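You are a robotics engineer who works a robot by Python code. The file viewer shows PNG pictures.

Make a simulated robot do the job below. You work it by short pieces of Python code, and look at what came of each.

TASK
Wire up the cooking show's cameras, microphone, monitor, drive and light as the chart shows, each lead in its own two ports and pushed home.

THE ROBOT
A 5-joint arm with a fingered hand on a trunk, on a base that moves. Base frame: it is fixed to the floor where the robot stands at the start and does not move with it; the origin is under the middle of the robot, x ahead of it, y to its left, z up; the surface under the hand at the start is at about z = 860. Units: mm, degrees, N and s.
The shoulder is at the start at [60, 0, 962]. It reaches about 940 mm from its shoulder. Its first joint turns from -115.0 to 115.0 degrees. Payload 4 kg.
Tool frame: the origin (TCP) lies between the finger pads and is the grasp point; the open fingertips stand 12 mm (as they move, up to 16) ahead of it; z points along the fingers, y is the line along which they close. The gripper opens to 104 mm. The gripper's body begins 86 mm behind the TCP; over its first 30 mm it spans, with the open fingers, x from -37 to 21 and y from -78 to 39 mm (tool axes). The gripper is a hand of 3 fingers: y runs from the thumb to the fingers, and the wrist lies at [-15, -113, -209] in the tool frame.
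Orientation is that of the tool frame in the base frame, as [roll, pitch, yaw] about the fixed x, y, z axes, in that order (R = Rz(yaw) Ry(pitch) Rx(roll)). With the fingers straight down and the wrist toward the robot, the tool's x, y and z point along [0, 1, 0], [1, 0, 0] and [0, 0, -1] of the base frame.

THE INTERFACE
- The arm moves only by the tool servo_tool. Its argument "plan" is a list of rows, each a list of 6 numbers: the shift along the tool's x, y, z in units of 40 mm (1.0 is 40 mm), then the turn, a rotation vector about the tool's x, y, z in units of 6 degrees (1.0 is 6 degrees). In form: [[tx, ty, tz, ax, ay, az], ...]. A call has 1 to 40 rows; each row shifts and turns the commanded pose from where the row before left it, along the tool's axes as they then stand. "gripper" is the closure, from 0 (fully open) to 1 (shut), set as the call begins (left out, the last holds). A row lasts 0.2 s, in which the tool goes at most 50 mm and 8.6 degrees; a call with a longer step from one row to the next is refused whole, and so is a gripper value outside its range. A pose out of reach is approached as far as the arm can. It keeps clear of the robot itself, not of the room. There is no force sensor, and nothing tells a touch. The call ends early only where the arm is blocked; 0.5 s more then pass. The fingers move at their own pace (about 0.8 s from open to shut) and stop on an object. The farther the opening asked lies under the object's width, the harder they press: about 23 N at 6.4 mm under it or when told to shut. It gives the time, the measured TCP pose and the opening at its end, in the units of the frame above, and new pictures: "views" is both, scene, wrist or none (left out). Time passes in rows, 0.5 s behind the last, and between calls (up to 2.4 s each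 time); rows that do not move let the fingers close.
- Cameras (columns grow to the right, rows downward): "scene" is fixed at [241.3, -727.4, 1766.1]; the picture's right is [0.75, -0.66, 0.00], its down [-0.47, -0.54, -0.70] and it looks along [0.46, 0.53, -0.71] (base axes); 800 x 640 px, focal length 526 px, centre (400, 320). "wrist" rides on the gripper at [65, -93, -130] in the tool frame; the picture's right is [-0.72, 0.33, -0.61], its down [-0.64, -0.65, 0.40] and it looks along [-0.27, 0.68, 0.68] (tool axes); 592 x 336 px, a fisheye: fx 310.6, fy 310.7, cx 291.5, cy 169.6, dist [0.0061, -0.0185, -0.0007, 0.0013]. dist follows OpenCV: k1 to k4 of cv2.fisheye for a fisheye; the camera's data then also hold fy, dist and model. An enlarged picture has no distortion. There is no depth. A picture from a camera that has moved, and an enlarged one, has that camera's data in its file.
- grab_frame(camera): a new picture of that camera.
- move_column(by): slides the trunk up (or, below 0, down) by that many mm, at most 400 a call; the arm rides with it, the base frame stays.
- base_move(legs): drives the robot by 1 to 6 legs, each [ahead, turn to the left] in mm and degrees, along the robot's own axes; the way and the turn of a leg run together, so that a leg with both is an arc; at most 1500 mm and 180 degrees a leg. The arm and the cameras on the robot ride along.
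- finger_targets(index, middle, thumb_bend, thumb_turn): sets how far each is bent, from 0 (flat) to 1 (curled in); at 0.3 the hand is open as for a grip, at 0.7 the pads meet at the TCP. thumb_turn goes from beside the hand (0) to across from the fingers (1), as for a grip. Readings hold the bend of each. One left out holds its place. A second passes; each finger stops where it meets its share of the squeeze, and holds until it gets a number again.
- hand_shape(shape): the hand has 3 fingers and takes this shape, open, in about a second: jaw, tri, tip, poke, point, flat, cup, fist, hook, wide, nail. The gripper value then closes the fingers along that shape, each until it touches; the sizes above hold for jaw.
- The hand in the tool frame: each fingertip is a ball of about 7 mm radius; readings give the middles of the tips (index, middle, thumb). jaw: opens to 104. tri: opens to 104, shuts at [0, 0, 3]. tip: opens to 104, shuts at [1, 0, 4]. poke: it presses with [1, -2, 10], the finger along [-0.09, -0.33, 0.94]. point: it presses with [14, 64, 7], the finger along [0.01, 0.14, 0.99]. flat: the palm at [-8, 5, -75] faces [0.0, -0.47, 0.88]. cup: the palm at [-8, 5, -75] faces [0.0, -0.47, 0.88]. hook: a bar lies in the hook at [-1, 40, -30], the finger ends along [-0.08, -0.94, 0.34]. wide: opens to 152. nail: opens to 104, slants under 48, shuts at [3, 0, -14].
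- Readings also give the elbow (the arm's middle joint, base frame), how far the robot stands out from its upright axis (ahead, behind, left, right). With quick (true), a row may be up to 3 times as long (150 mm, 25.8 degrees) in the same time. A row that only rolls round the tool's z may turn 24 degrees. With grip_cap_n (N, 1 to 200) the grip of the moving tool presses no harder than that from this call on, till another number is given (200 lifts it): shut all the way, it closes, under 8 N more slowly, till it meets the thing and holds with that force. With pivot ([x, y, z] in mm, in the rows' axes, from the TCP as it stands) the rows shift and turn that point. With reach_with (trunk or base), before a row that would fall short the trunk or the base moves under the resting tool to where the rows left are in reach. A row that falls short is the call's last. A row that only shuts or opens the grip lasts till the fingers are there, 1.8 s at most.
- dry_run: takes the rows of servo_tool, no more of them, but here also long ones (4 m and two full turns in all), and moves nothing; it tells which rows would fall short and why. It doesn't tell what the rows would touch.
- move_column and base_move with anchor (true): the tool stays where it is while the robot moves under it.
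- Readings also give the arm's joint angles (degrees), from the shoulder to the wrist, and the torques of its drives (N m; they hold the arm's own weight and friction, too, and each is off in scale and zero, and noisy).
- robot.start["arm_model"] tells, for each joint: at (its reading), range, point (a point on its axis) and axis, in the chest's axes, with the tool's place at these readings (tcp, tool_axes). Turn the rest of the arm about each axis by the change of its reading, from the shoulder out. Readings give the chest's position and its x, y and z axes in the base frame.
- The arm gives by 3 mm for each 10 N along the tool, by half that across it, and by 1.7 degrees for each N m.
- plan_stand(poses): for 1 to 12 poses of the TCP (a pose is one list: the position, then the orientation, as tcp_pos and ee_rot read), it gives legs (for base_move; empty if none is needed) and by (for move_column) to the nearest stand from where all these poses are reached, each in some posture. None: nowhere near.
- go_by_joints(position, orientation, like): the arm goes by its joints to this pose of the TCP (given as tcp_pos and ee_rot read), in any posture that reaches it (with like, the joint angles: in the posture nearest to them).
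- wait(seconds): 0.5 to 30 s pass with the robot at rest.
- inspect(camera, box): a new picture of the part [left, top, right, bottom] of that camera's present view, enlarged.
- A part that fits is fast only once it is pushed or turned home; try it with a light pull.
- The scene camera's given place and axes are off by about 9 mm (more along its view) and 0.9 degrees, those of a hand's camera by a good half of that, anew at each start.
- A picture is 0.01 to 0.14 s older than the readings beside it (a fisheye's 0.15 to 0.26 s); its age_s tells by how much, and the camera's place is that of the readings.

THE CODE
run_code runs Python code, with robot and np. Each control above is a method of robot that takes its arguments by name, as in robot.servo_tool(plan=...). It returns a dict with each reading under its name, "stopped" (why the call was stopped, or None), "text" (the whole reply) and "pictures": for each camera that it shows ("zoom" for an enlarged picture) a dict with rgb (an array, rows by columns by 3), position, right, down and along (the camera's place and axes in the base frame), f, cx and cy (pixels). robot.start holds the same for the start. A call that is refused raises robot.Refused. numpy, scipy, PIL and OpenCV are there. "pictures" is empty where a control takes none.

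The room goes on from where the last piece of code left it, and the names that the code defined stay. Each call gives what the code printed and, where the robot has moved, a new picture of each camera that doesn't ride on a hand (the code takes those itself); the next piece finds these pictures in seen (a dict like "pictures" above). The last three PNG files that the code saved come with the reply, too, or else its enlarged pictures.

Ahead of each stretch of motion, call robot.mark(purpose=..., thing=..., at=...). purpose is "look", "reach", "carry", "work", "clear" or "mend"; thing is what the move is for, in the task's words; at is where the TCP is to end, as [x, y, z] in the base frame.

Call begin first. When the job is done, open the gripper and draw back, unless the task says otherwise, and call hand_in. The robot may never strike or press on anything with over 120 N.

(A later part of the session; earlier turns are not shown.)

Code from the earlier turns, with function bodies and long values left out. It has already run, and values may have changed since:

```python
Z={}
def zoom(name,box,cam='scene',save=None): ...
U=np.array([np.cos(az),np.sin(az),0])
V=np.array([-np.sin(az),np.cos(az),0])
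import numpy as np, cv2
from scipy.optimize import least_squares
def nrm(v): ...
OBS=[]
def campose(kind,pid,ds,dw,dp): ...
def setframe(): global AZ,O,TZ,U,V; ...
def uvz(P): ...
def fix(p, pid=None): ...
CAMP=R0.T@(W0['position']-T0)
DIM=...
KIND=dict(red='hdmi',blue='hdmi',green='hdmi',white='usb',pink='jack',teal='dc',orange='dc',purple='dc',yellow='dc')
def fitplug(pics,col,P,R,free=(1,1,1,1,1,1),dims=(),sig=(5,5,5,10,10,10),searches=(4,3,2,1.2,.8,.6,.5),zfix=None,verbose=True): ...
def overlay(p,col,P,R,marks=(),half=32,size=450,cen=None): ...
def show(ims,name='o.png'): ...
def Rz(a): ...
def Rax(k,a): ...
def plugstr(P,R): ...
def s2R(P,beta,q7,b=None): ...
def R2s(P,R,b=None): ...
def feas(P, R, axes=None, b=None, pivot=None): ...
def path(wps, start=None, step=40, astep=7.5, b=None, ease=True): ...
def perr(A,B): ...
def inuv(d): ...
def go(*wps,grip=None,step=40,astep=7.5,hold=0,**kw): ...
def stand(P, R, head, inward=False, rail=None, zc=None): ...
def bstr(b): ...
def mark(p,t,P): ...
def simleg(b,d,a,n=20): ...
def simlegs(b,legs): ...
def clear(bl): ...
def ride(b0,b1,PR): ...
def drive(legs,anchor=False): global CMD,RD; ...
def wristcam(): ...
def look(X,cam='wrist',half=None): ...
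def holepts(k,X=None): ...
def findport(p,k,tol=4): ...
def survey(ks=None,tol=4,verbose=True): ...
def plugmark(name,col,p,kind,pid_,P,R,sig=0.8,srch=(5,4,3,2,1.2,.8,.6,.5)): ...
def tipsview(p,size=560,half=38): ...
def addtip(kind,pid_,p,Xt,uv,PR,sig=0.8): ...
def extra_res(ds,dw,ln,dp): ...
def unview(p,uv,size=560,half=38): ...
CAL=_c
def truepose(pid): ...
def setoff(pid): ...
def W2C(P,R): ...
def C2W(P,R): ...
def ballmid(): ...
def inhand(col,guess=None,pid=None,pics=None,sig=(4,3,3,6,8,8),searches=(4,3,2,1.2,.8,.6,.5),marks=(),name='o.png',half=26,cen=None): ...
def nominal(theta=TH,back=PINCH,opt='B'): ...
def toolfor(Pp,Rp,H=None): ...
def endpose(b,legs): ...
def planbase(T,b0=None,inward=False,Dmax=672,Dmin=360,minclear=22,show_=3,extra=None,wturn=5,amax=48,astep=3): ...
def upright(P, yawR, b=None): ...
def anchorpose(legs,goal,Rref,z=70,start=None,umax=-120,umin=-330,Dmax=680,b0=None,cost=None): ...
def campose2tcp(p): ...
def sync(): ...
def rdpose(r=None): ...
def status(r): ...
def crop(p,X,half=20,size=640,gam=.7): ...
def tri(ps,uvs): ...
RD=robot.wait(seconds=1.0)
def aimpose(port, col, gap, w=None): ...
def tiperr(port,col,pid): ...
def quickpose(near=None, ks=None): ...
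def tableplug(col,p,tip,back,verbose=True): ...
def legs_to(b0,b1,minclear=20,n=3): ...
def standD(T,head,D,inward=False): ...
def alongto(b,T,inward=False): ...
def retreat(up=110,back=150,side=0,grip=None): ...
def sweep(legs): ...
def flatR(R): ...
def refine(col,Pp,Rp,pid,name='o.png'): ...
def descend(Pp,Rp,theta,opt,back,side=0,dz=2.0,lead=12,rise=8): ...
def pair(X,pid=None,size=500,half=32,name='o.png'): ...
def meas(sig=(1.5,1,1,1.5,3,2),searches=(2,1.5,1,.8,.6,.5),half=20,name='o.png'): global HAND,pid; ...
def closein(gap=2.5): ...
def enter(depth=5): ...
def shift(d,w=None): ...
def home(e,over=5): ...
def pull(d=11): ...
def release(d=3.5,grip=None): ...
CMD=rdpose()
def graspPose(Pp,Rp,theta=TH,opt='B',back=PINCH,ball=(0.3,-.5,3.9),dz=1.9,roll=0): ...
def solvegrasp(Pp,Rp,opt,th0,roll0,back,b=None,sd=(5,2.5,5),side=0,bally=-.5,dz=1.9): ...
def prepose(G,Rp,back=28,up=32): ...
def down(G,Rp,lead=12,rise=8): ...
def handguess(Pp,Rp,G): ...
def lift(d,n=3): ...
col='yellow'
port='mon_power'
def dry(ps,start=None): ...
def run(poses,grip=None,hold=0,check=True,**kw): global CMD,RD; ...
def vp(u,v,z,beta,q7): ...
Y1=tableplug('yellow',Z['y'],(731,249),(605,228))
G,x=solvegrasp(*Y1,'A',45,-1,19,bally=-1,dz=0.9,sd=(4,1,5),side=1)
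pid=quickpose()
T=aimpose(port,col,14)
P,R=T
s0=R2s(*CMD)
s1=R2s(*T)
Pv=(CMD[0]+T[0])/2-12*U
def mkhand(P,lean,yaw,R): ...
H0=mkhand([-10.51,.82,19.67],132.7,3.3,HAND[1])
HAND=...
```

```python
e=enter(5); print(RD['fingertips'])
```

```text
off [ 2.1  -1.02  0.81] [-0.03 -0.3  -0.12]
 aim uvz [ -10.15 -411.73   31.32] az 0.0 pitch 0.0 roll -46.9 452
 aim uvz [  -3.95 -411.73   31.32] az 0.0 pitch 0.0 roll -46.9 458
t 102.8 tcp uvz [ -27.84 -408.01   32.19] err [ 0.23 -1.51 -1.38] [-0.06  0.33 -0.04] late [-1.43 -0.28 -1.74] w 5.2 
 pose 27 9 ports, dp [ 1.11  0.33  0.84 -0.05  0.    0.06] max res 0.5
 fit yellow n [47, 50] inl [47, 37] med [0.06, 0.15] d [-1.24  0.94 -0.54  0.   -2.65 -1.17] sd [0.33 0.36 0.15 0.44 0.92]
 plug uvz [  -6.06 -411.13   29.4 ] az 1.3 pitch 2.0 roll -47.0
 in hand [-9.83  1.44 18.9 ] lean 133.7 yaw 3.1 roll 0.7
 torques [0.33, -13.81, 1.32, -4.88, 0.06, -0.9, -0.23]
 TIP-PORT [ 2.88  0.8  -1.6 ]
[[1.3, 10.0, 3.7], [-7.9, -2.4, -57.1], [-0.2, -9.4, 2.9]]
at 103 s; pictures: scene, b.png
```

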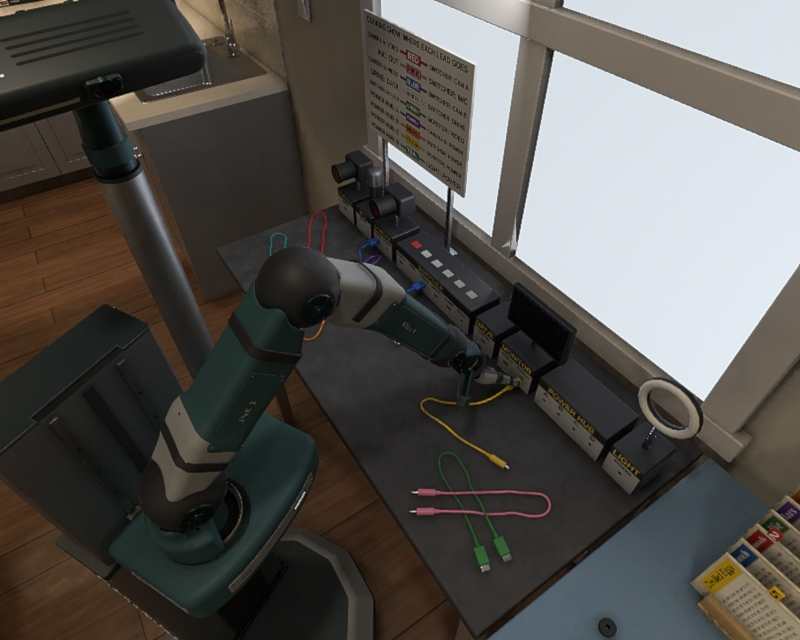

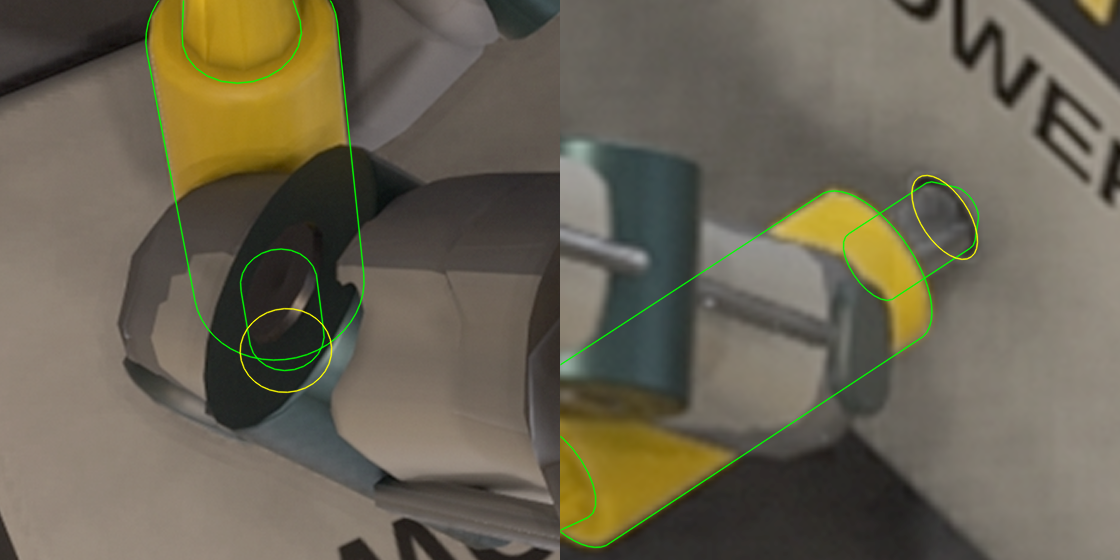

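```python
go(shift(10.5*U+[0,0,.8]),step=2.5,hold=1,grip=1,grip_cap_n=13); e=meas(sig=(3,.7,.7,1.5,3,2),searches=(3,2,1.5,1,.8,.6,.5),name='c.png'); print(RD['fingertips'])
```

```text
t 104.6 tcp uvz [ -17.41 -403.71   36.09] err [0.15 2.79 1.72] [ 0.08 -0.23  0.1 ] late [ 1.02 -0.11 -0.35] w 6.2 
 pose 28 9 ports, dp [ 0.71 -0.3   0.05 -0.03  0.   -0.01] max res 0.4
 fit yellow n [8, 6] inl [7, 2] med [0.14, 0.54] d [ 0.58 -0.2  -0.39  0.    0.09 -0.14] sd [1.67 0.61 0.26 1.14 1.92]
 plug uvz [   4.69 -407.93   32.62] az 1.2 pitch 2.6 roll -46.8
 in hand [-9.94  1.23 19.61] lean 133.6 yaw 2.9 roll 0.7
 torques [4.39, -12.04, 1.31, -4.59, 0.05, -0.63, -0.17]
 TIP-PORT [13.63  3.98  1.71]
[[2.0, 4.7, 3.3], [-7.9, -3.7, -54.1], [-1.3, -5.8, 1.8]]
at 105 s; pictures: scene, c.png
```

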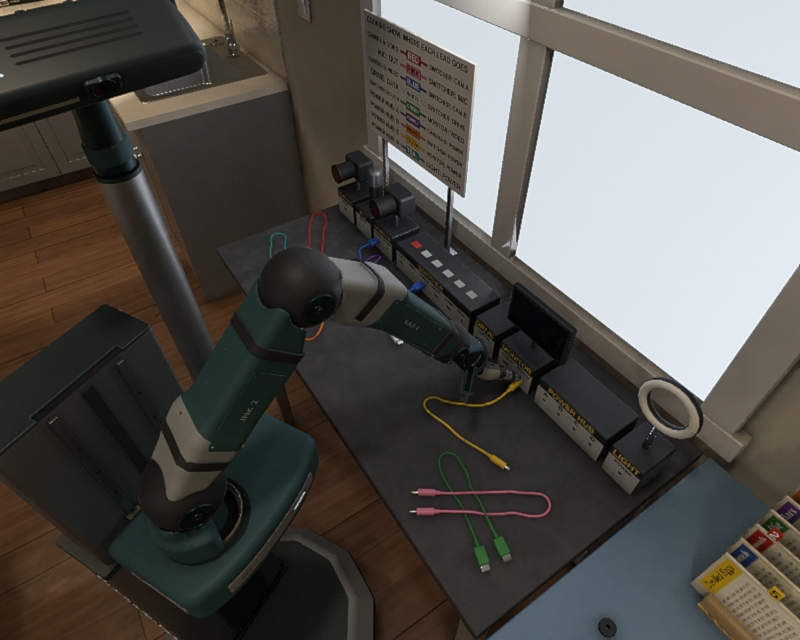

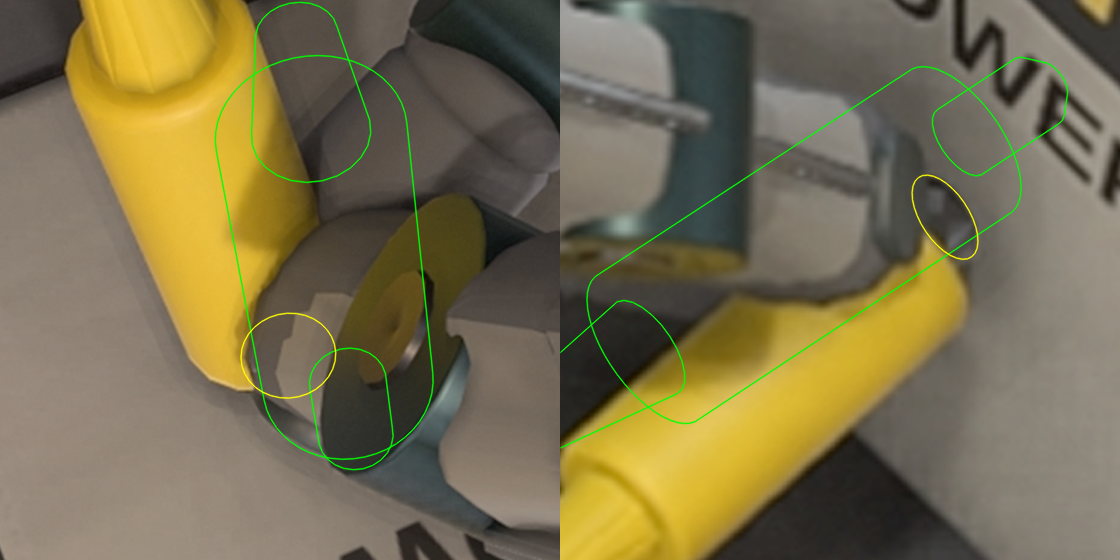

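```python
X=CAL['L'][port]-18*U
pics=[look(X,half=55),look(X,'scene')]; q=[fix(p,pid) for p in pics]
best=None
Rg=Rz(AZ+5)@Rax([0,1,0],-20); Pg=CAL['L'][port]+1.5*U-9*Rg[:,0]
Pg,Rg=fitplug(q,col,Pg,Rg,sig=(2,3,3,1,15,15),searches=(5,4,3,2,1.5,1,.8,.6,.5)); print(plugstr(Pg,Rg),inuv(Pg+9*Rg[:,0]-CAL['L'][port]))
show([overlay(p,col,Pg,Rg,marks=[holepts(port)],size=600,half=26) for p in q])
P,R=truepose(pid); print('plug in tool',R.T@(Pg-P),R.T@Rg[:,0]); print([uvz(P+R@np.array(t)) for t in RD['fingertips']])
```

```text
fit yellow n [72, 71] inl [70, 40] med [0.1, 0.28] d [ 3.4  -0.98  4.78  0.   14.85  2.81] sd [0.19 0.05 0.25 0.5  0.19]
uvz [  -4.48 -412.5    30.11] az 7.8 pitch 5.1 roll -0.6 [ 4.36  0.44 -0.4 ]
plug in tool [-0.21 -0.78 16.07] [-0.76  0.1   0.64]
[array([ -15.16, -403.34,   30.27]), array([ -52.52, -374.93,   65.77]), array([ -14.87, -408.17,   40.27])]
at 105 s; pictures: o.png
```

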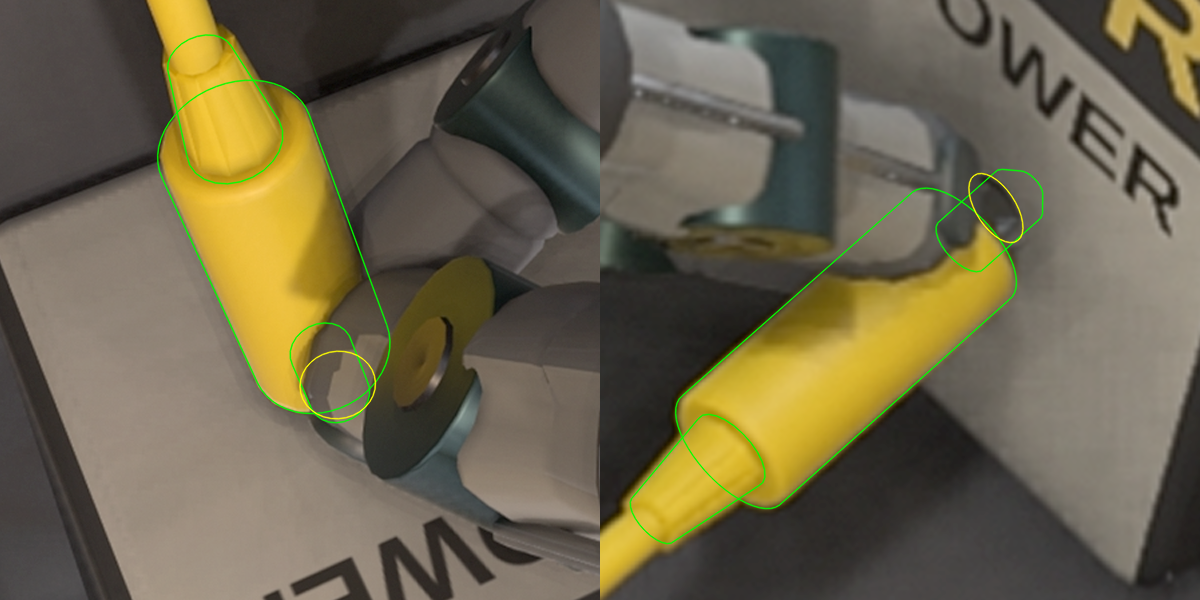

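```python
mark('mend','yellow lead, first plug: grip again at the port',CAL['L'][port]-26*U)
setoff(pid)
def centred(Pp,h,back,off=0,bally=None):
    # commanded pose with the pinch line through the plug's axis (off: toward the palm)
    P,R=C2W(*CMD); bm=np.array([.3,ballmid()[1] if bally is None else bally,3.9]); y=R[:,1]; n=nrm(np.cross(h,y)); n*=np.sign(-n@R[:,2])
    return feas(*W2C(Pp-back*h+off*n-R@bm,R),axes=[U,.05*V,[0,0,.05]],pivot=bm)
Tm=centred(Pg,Rg[:,0],19,bally=-.8); Tm=(Tm[0]+1.2*V+[0,0,.3],Tm[1])
run([CMD,(CMD[0]-2*U,CMD[1])]+path([Tm],start=(CMD[0]-2*U,CMD[1]),step=5,ease=False),grip=0.74,hold=3,check=False)
pid=quickpose()
def hanging(Pg,Rg,name='o.png',sig=(2,2,2,1,8,8)):
    X=CAL['L'][port]-18*U; q=[fix(p,pid) for p in [look(X,half=55),look(X,'scene')]]
    Pg,Rg=fitplug(q,col,Pg,Rg,sig=sig,searches=(3,2,1.5,1,.8,.6,.5)); tl=DIM[KIND[col]]['tl']; print(plugstr(Pg,Rg),'tip',inuv(Pg+tl*Rg[:,0]-CAL['L'][port]))
    P,R=truepose(pid); tips=[P+R@np.array(RD['fingertips'][i]) for i in(0,2)]
    show([overlay(p,col,Pg,Rg,marks=[holepts(port)]+tips,size=560,half=26) for p in q],name); return Pg,Rg
Pg,Rg=hanging(Pg,Rg)
```

```text
off [0.9  2.6  1.77] [ 0.02 -0.24  0.09]
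t 107.0 tcp uvz [ -24.66 -415.03   25.92] err [ 2.15 -1.27 -2.21] [ 0.04  0.13 -0.22] late [ 0.73 -0.48 -2.12] w 25.8 
 pose 29 9 ports, dp [ 0.87  0.67  1.12  0.03 -0.01  0.11] max res 6.0
 fit yellow n [71, 32] inl [71, 21] med [0.05, 0.21] d [ 0.22  0.97  0.05  0.    4.05 -1.59] sd [0.33 0.08 0.31 0.68 0.28]
uvz [  -4.29 -411.93   29.11] az 6.2 pitch 1.1 roll -0.5 tip [ 4.61  0.76 -2.03]
at 107 s; pictures: scene, o.png
```

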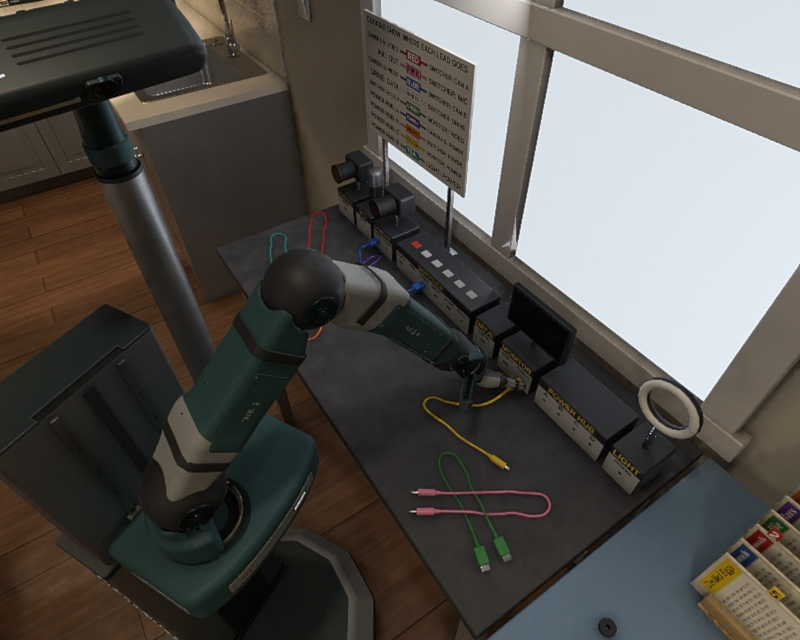

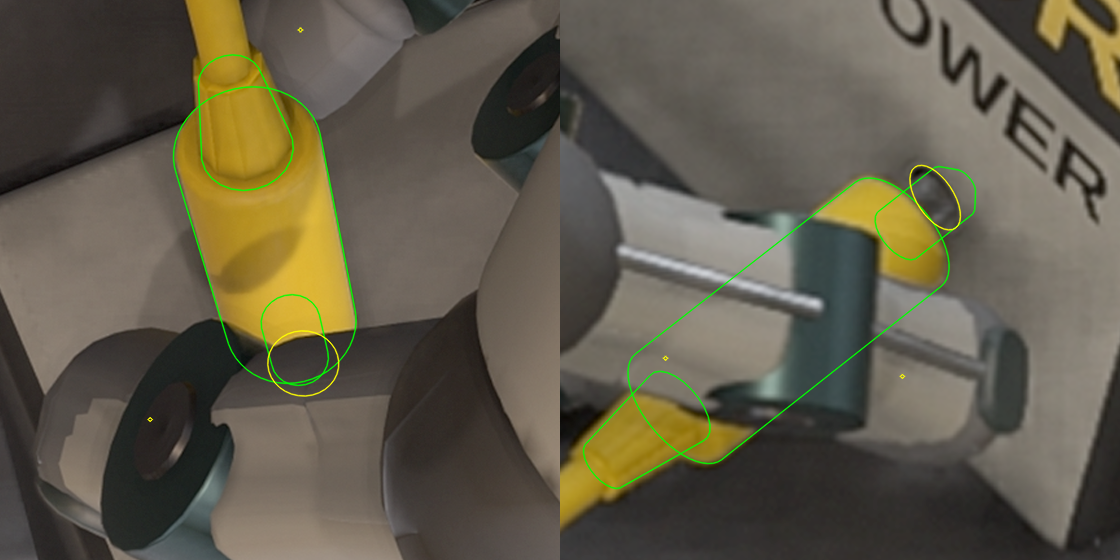

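```python
s=open('lib2.py').read()
i0=s.index('def fitplug'); i1=s.index('def overlay')
fs=s[i0:i1].replace('zfix=None,','zfix=None,through=None,').replace("            return np.concatenate(out)","            if through is not None: dd_=through-Pc; out.append((dd_-(dd_@Rc[:,0])*Rc[:,0])/.25)\n            return np.concatenate(out)")
exec(fs); open('lib18.py','w').write(fs)
qp='''
def quickpose(ks=None,pid=None):
    if pid is None: pid,pics=survey(ks,verbose=False)
    while True:
        ob=[o for o in OBS if o[1]==pid]
        def f(x):
            C,M=campose('w',pid,CAL['ds'],CAL['dw'],{pid:x}); r=[]
            for o in ob:
                c=M.T@(CAL['L'][o[2]]-C); e=(c[:2]/c[2]-o[3:5])/o[5]; r+=list(e/(1+e@e/4)**.25)
            return np.concatenate([r,x[:3]/1.2,x[3:]/.15])
        s=least_squares(f,np.zeros(6)); CAL['dp'][pid]=s.x; r=s.fun[:-6]
        if len(r)<6 or np.abs(r).max()<1.8: break
        OBS.remove(ob[np.abs(r).argmax()//2])
    print(' pose',pid,len(ob),'ports, dp',s.x,'max res %.1f'%(np.abs(r).max() if len(r) else 0)); return pid
def pinchoff(Pg,Rg):
    P,R=truepose(pid); h=Rg[:,0]; y=R[:,1]; n=nrm(np.cross(h,y)); n*=np.sign(-n@R[:,2]); out=[]
    for i in(0,2): d=P+R@np.array(RD['fingertips'][i])-Pg; out.append([-(d@h),d@y,d@n])
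    print(' tips (back, y, above axis)',np.round(out,1).tolist())
def hanging(Pg,Rg,name='o.png',sig=(2,2,2,1,8,8)):
    X=CAL['L'][port]-18*U; q=[fix(p,pid) for p in [look(X,half=55),look(X,'scene')]]
    Pg,Rg=fitplug(q,col,Pg,Rg,sig=sig,searches=(3,2,1.5,1,.8,.6,.5),through=CAL['L'][port]); tl=DIM[KIND[col]]['tl']; print(plugstr(Pg,Rg),'tip',inuv(Pg+tl*Rg[:,0]-CAL['L'][port]))
    P,R=truepose(pid); tips=[P+R@np.array(RD['fingertips'][i]) for i in(0,2)]; pinchoff(Pg,Rg)
    show([overlay(p,col,Pg,Rg,marks=[holepts(port)]+tips,size=560,half=26) for p in q],name); return Pg,Rg
'''
exec(qp); open('lib18.py','a').write(qp)
quickpose(pid=pid); Pg,Rg=hanging(Pg,Rg); print(RD['fingertips'],RD['bend'])
```

```text
pose 29 8 ports, dp [ 0.81  0.72  1.15  0.03 -0.01  0.1 ] max res 0.6
 fit yellow n [69, 30] inl [64, 26] med [0.11, 0.16] d [-0.88 -0.24  1.05  0.   -2.38 -0.66] sd [0.25 0.06 0.17 0.49 0.24]
uvz [  -5.17 -412.42   30.77] az 5.5 pitch 3.5 roll -0.5 tip [ 3.72  0.17 -0.01]
 tips (back, y, above axis) [[14.7, 21.9, -4.5], [18.8, -21.0, -3.5]]
[[0.1, 21.7, 3.7], [-9.4, -3.4, -46.6], [-0.4, -21.2, 2.8]] [0.58, 0.93, 0.6, 1.0]
at 107 s; pictures: o.png
```

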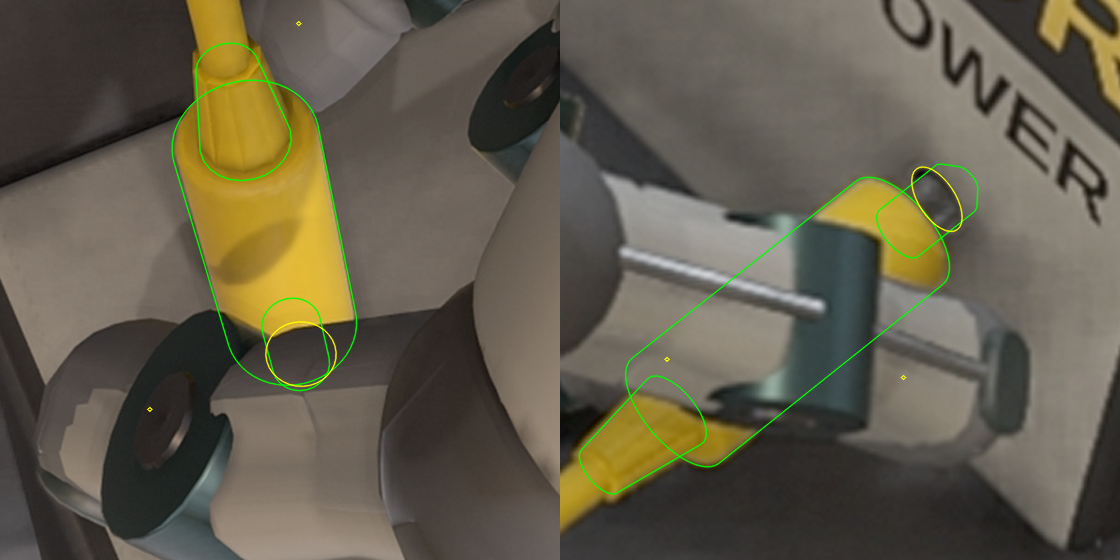

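```python
setoff(pid); Tm=centred(Pg,Rg[:,0],20,off=0.3,bally=-.3)
go(Tm,step=4,hold=2); pid=quickpose(); pinchoff(Pg,Rg)
run([],grip=1,hold=4,grip_cap_n=16); pid=quickpose(); Pg,Rg=hanging(Pg,Rg); print(RD['joint torques'])
```

```text
off [ 2.85 -0.43 -1.06] [ 0.08  0.12 -0.11]
t 107.9 tcp uvz [ -28.6  -411.96   31.99] err [ 2.03 -0.63 -0.41] [-0.    0.1   0.03] late [ 0.12 -0.75 -0.45] w 25.8 
 pose 30 8 ports, dp [ 0.2  -0.36  0.7   0.01 -0.01 -0.08] max res 0.4
 tips (back, y, above axis) [[18.6, 18.8, 1.2], [22.6, -24.1, 2.2]]
t 110.2 tcp uvz [ -28.46 -411.68   31.96] err [ 2.17 -0.35 -0.44] [-0.02  0.1   0.06] late [ 0.1  -0.79 -0.38] w 5.0 
 pose 31 8 ports, dp [ 0.5   0.3   0.68  0.04 -0.01 -0.07] max res 0.4
 fit yellow n [44, 45] inl [44, 40] med [0.12, 0.13] d [-0.16 -0.62  0.86  0.    2.19  1.86] sd [0.23 0.07 0.18 0.47 0.26]
uvz [  -5.35 -412.57   31.05] az 7.4 pitch 1.3 roll -0.6 tip [ 3.53  0.31 -0.07]
 tips (back, y, above axis) [[20.0, 7.0, -0.7], [21.8, -12.8, 2.4]]
[1.09, -13.16, 1.29, -3.55, 0.06, -0.34, -0.12]
at 110 s; pictures: scene, o.png
```

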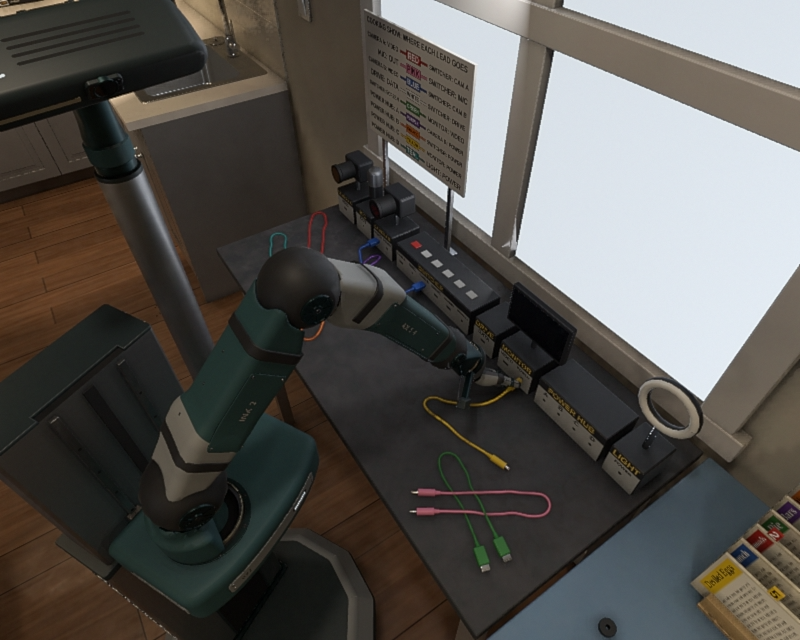

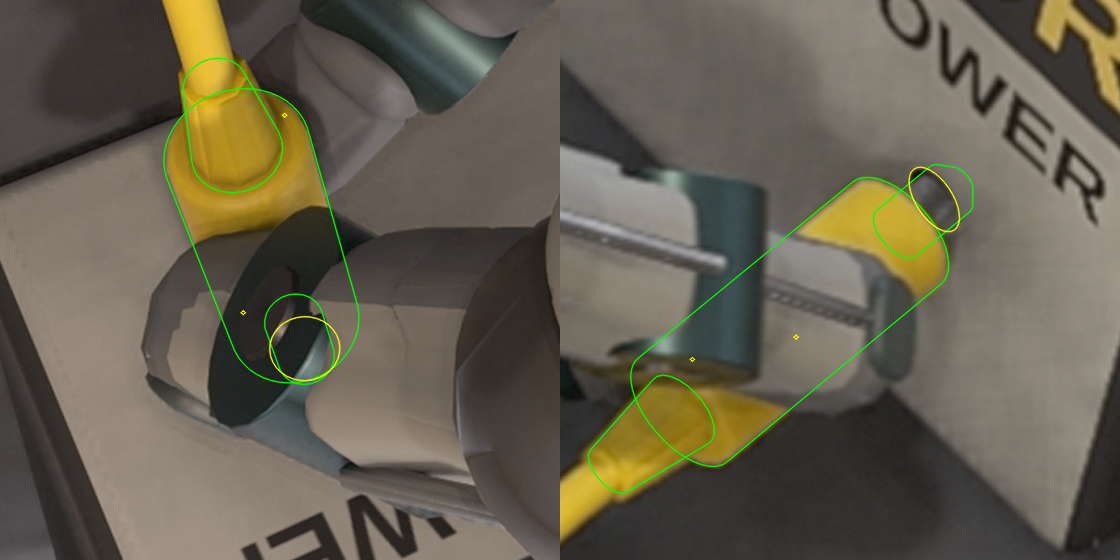

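```python
mark('work','yellow lead, push plug into MONITOR: POWER',CAL['L'][port]-20*U)
P,R=truepose(pid); HAND=(R.T@(Pg-P),R.T@Rg)
T1=shift(1*U+2.5*V+[0,0,.3]); T2=shift(5*U+2.8*V+[0,0,.3])
run([T1]+path([T2],start=T1,step=2,ease=False),hold=1); pid=quickpose(); Pg,Rg=hanging(Pg+3*U,Rz(-5)@Rg); print(RD['joint torques'])
```

```text
t 111.7 tcp uvz [ -27.76 -410.18   29.03] err [-2.13 -1.65 -3.67] [-0.02  0.39  0.02] late [-1.23  0.09 -2.  ] w 4.6 
 pose 32 8 ports, dp [ 1.39 -0.11  2.69 -0.02 -0.02 -0.05] max res 0.4
 fit yellow n [39, 42] inl [37, 28] med [0.13, 0.18] d [-2.81 -0.68 -0.52  0.   -2.07  4.52] sd [0.25 0.08 0.19 0.51 0.28]
uvz [  -5.23 -412.18   31.  ] az 6.9 pitch 3.3 roll -0.8 tip [3.64 0.63 0.2 ]
 tips (back, y, above axis) [[17.5, 9.3, 1.2], [21.0, -12.0, 1.6]]
[-0.84, -15.31, 1.27, -6.86, 0.04, -1.6, -0.36]
at 112 s; pictures: scene, o.png
```

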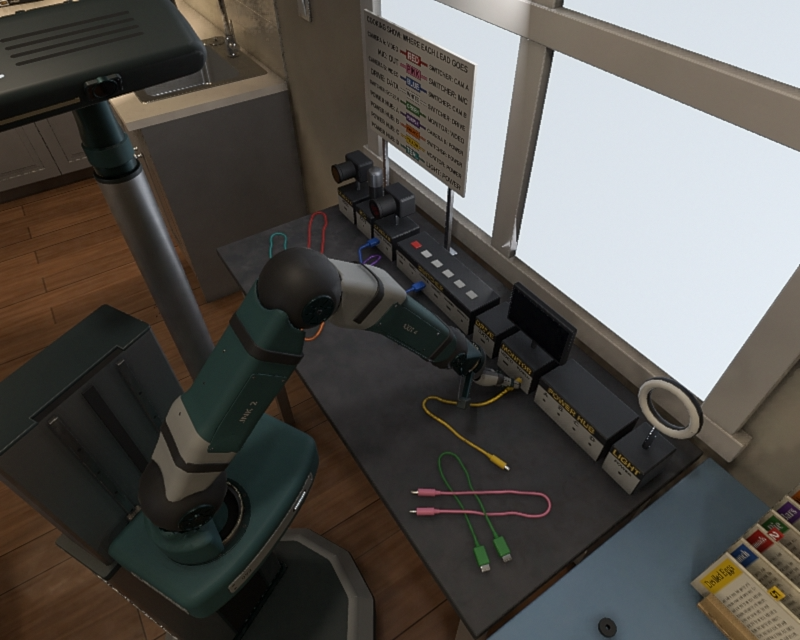

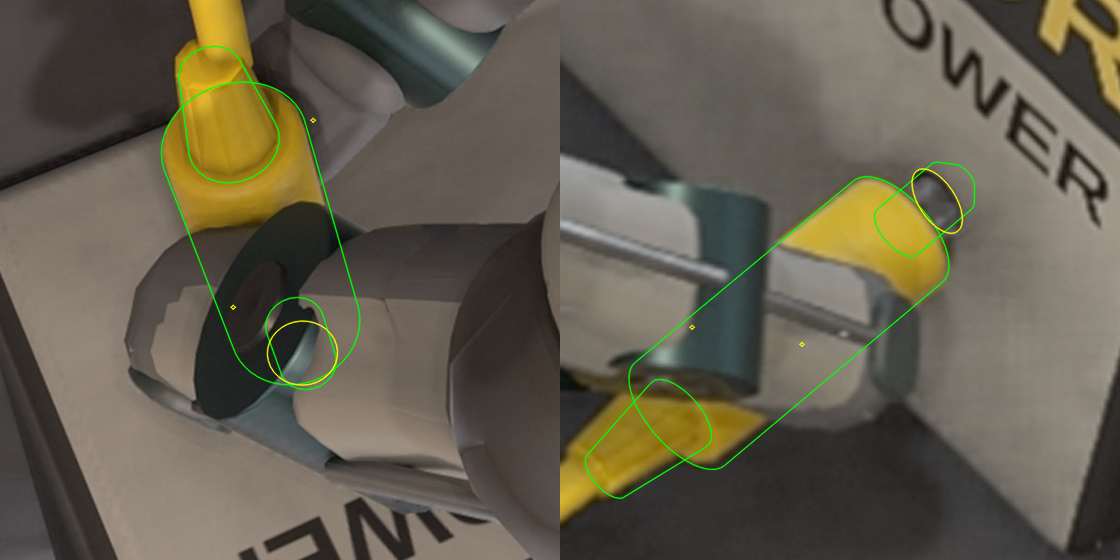

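```python
T1=shift(-3.5*U+1.2*V+[0,0,.3]); T2=shift(-3.5*U+3.0*V+[0,0,.7])
run([T1,T2],hold=2); pid=quickpose(); Pg,Rg=hanging(Pg,Rz(-3)@Rg); print(RD['joint torques'],uvz(truepose(pid)[0]))
```

```text
t 112.7 tcp uvz [ -26.67 -406.63   31.37] err [ 2.46 -1.09 -2.03] [-0.06 -0.06  0.09] late [-0.5  -0.65 -1.86] w 5.7 
 pose 33 9 ports, dp [-0.27  0.17  0.74 -0.01 -0.   -0.01] max res 0.5
 fit yellow n [38, 42] inl [38, 40] med [0.16, 0.1] d [ 0.4   2.63  0.79  0.    1.85 -6.11] sd [0.24 0.08 0.19 0.5  0.33]
uvz [  -5.02 -411.12   31.31] az -2.2 pitch 1.5 roll -0.5 tip [3.93 0.25 0.23]
 tips (back, y, above axis) [[19.3, 10.8, 0.5], [21.0, -11.0, 0.4]]
[-0.37, -15.63, 1.38, -5.66, 0.08, -1.14, -0.27] [ -26.97 -406.5    32.12]
at 113 s; pictures: scene, o.png
```

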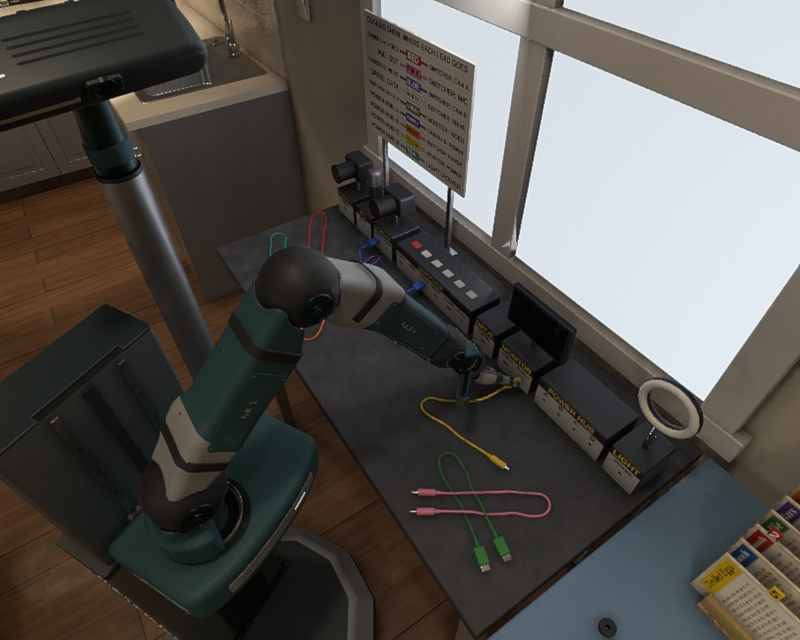

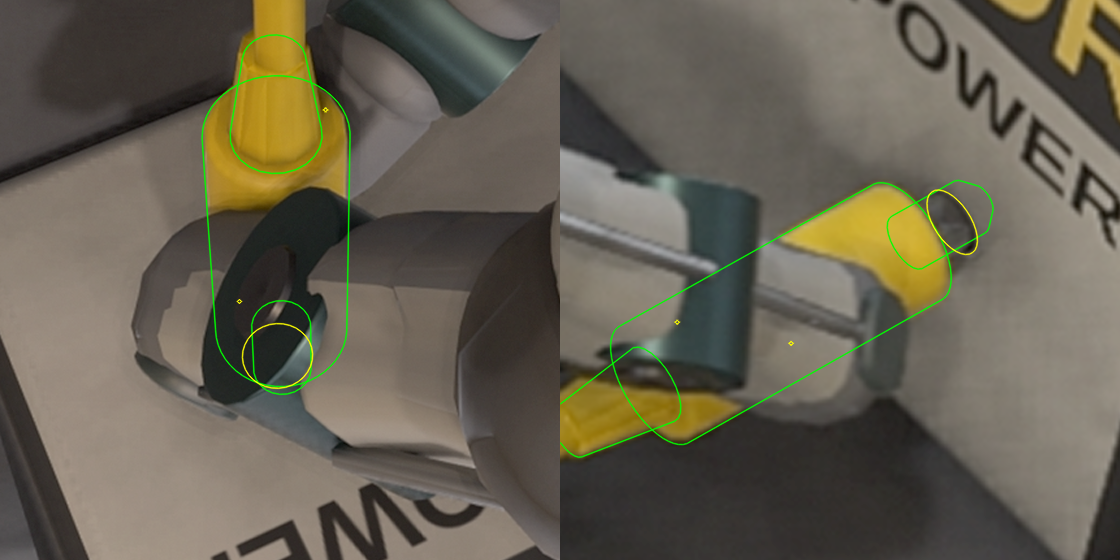

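```python
go(shift(7*U-.7*V+[0,0,.5]),step=2.5,hold=1); pid=quickpose(); Pg,Rg=hanging(Pg+3*U,Rg,sig=(4,2,2,1,8,8)); print(RD['joint torques'],uvz(truepose(pid)[0]))
```

```text
t 113.9 tcp uvz [ -24.98 -405.34   32.2 ] err [-2.84  0.9  -1.71] [ 0.04  0.39 -0.01] late [ 0.14  0.28 -0.23] w 5.8 
 pose 34 9 ports, dp [ 0.18 -0.83 -0.21 -0.07  0.01  0.01] max res 0.5
 fit yellow n [39, 40] inl [38, 37] med [0.09, 0.11] d [-2.34 -0.2  -0.3   0.   -0.96 -0.17] sd [0.24 0.09 0.18 0.5  0.31]
uvz [  -4.36 -411.27   31.2 ] az -2.4 pitch 2.5 roll -0.5 tip [4.57 0.08 0.27]
 tips (back, y, above axis) [[18.0, 10.2, 1.3], [20.2, -10.7, -0.3]]
[0.32, -16.22, 1.26, -8.09, 0.08, -2.1, -0.44] [ -24.67 -406.13   31.99]
at 114 s; pictures: scene, o.png
```

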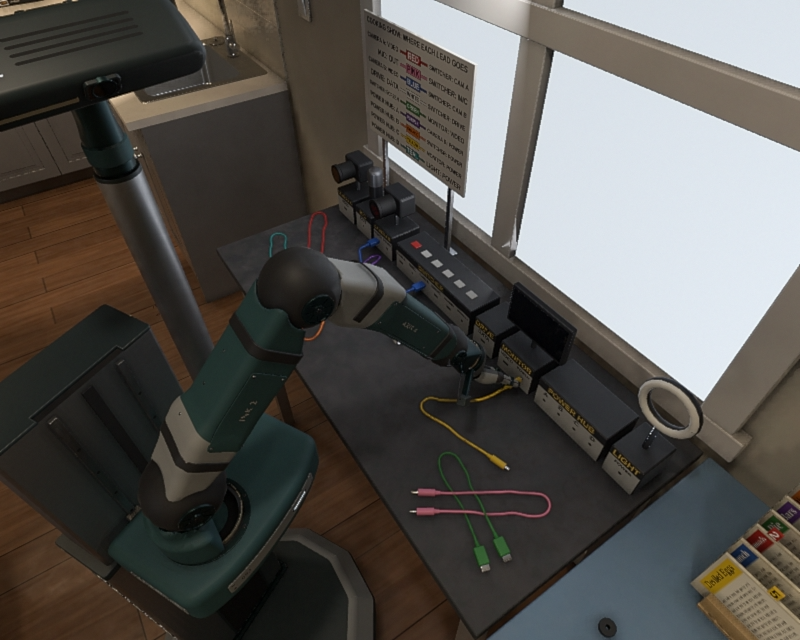

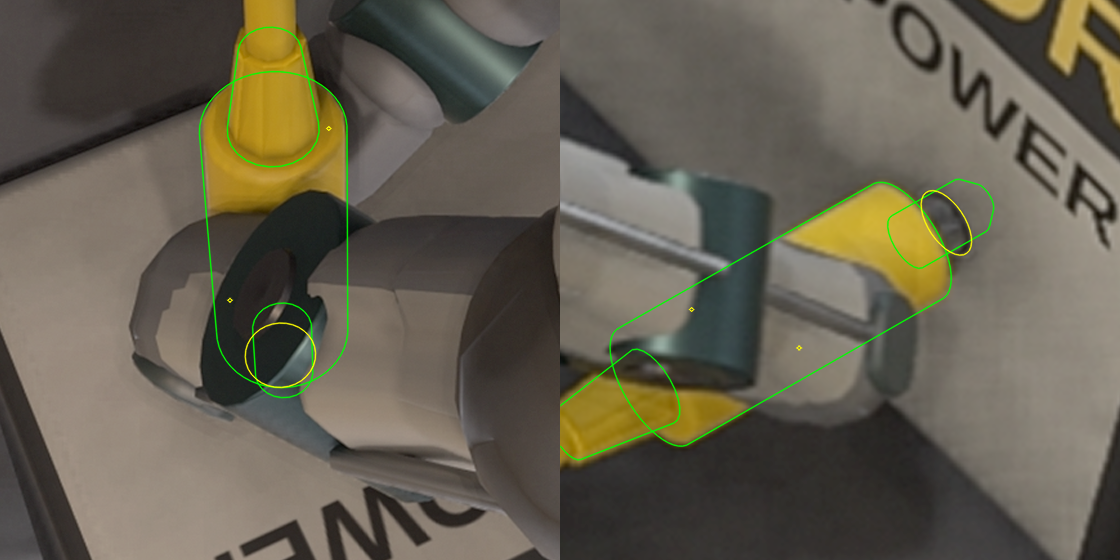

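```python
T1=shift(-1.0*V+[0,0,1.5]); T2=shift(4*U-1.0*V+[0,0,1.8])
run([T1]+path([T2],start=T1,step=2,ease=False),hold=1,grip=1,grip_cap_n=21); pid=quickpose(); Pg,Rg=hanging(Pg+2*U,Rg,sig=(4,2,2,1,8,8)); print(RD['joint torques'],uvz(truepose(pid)[0]))
```

```text
t 115.2 tcp uvz [ -20.44 -406.21   32.35] err [-2.31  1.03 -3.35] [0.24 0.41 0.08] late [ 0.17  0.45 -2.18] w 5.1 
 pose 35 9 ports, dp [-0.65 -0.01  1.87 -0.12  0.01 -0.05] max res 0.4
 fit yellow n [39, 39] inl [39, 29] med [0.11, 0.12] d [ 2.08  0.44  1.3   0.    4.31 -1.52] sd [0.23 0.1  0.18 0.49 0.34]
uvz [  -0.34 -411.32   31.46] az -3.9 pitch -1.8 roll -0.5 tip [ 8.59 -0.21 -0.15]
 tips (back, y, above axis) [[18.4, 8.9, 0.3], [21.4, -10.7, 1.0]]
[0.74, -17.61, 1.23, -8.78, 0.05, -2.44, -0.49] [ -21.08 -406.32   34.22]
at 115 s; pictures: scene, o.png
```

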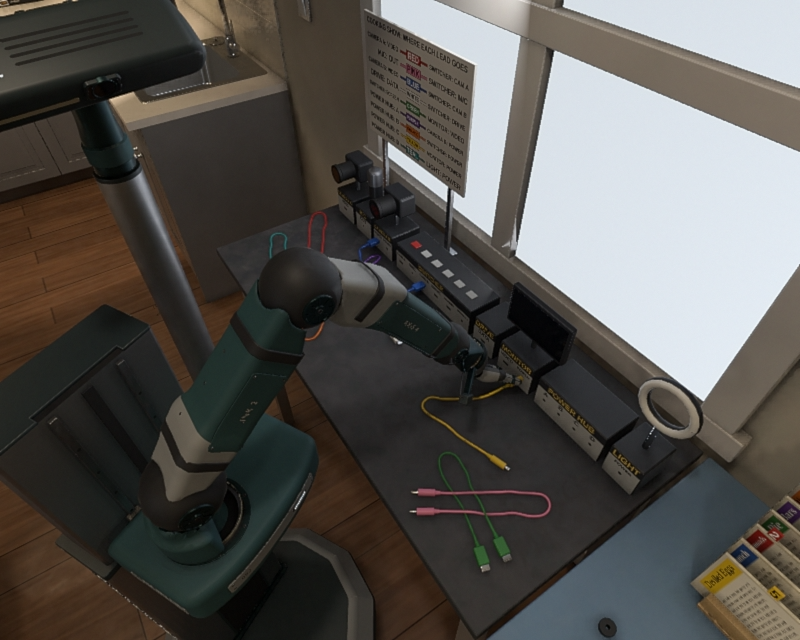

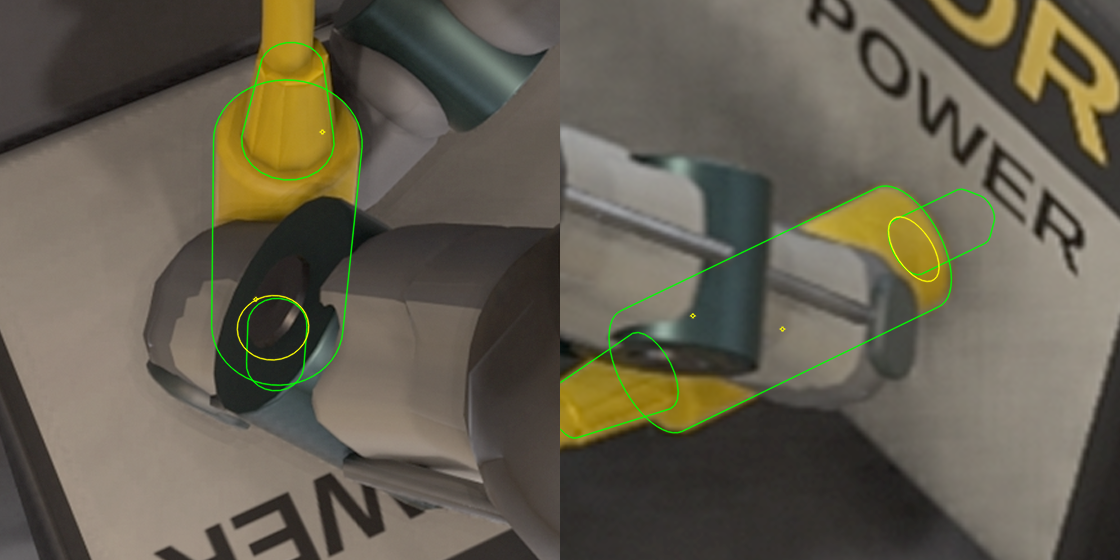

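```python
go(shift(2.5*U-1.3*V+[0,0,-.4]),step=2.5,hold=1); pid=quickpose(); Pg,Rg=hanging(Pg,Rg,name='a.png'); print(RD['joint torques'],uvz(truepose(pid)[0]))
d0=uvz(Pg)[0]
if d0>-0.3:
    go(shift(-13*U+[0,0,-1]),step=3.5,hold=1); pid=quickpose(); Pg,Rg=hanging(Pg,Rg); print(RD['joint torques'],uvz(truepose(pid)[0]))
```

```text
t 115.8 tcp uvz [ -20.02 -406.65   32.16] err [-4.39  1.88 -3.14] [0.31 0.45 0.05] late [-0.77 -0.4  -1.78] w 5.1 
 pose 36 8 ports, dp [-0.31  0.09  1.62 -0.1   0.01 -0.05] max res 0.4
 fit yellow n [39, 40] inl [38, 24] med [0.13, 0.18] d [ 0.08 -0.36 -0.13  0.   -0.31  0.96] sd [0.25 0.1  0.18 0.5  0.34]
uvz [  -0.27 -411.43   31.41] az -3.0 pitch -1.5 roll -0.5 tip [ 8.67 -0.17 -0.15]
 tips (back, y, above axis) [[17.6, 9.1, 0.2], [20.8, -10.5, 1.0]]
[0.61, -17.78, 1.31, -9.39, 0.06, -2.69, -0.54] [ -20.34 -406.61   33.78]
t 117.5 tcp uvz [ -24.03 -409.08   33.4 ] err [ 4.6  -0.54 -0.9 ] [ 0.11 -0.16  0.02] late [-1.58 -0.53 -1.84] w 4.2 
 pose 37 8 ports, dp [ 0.38  0.39  0.54 -0.03  0.   -0.04] max res 0.3
 fit yellow n [44, 41] inl [44, 36] med [0.09, 0.14] d [ 0.27 -1.4   0.68  0.    3.02  5.09] sd [0.25 0.09 0.18 0.45 0.29]
uvz [  -0.09 -411.51   31.29] az 2.1 pitch -4.6 roll -0.2 tip [ 8.83  0.54 -0.75]
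 tips (back, y, above axis) [[20.0, 7.1, -0.6], [21.4, -13.0, 3.9]]
[-0.23, -13.0, 1.27, -2.97, 0.05, 0.04, -0.07] [ -23.71 -408.63   33.94]
at 117 s; pictures: scene, a.png, o.png
```

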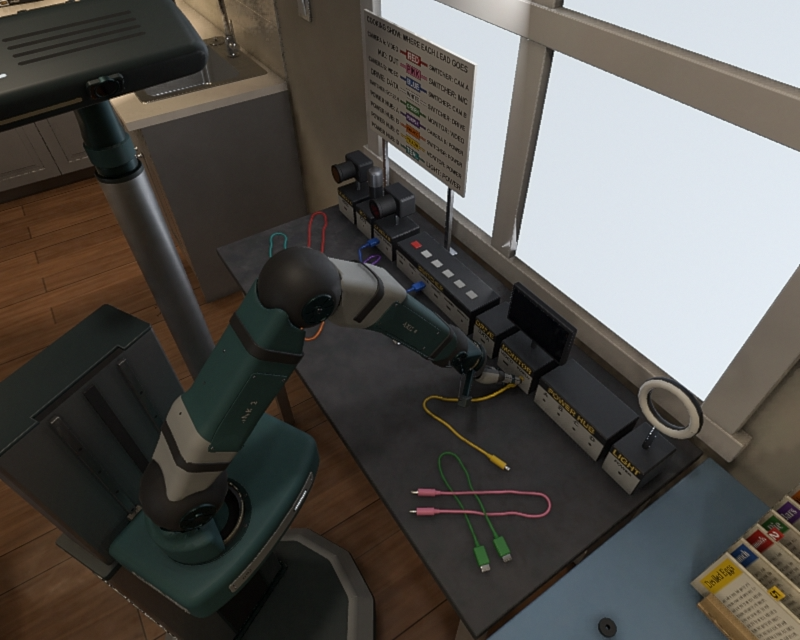

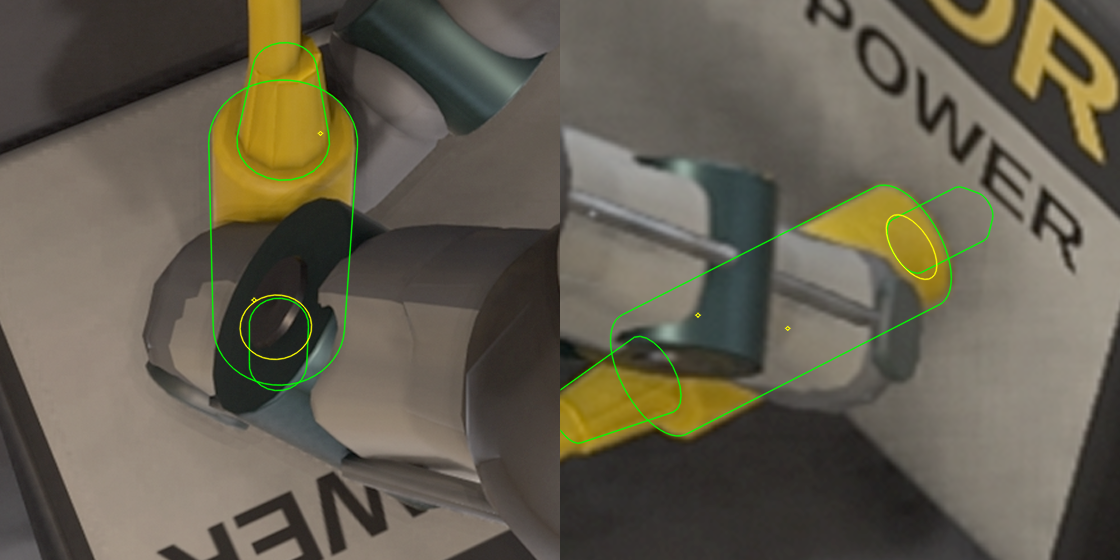

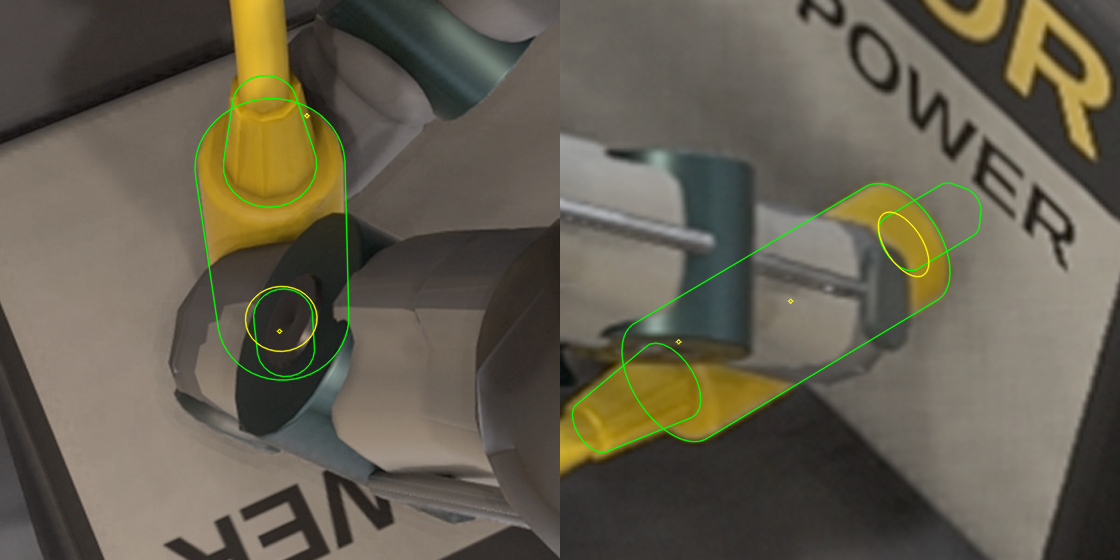

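```python
release(3,0.78)
bb,q7,_,_=R2s(*CMD); P1=CMD[0]-22*U+[0,0,24]; P2=CMD[0]-85*U-25*V+[0,0,60]
go((P1,s2R(P1,bb,q7)),(P2,s2R(P2,bb-3,q7+15)),step=30)
zoom('y',[420,400,550,504])
```

```text
t 118.4 tcp uvz [ -24.47 -406.82   33.66] err [ 1.16  1.72 -0.64] [ 0.02 -0.11  0.13] late [-1.13  1.16 -0.57] w 23.7 
t 119.8 tcp uvz [-109.77 -432.42   91.18] err [ 0.86  1.11 -3.13] [-0.11 -0.11  0.23] late [-0.66 -0.96 -0.86] w 25.6
at 120 s; pictures: scene, y.png
```

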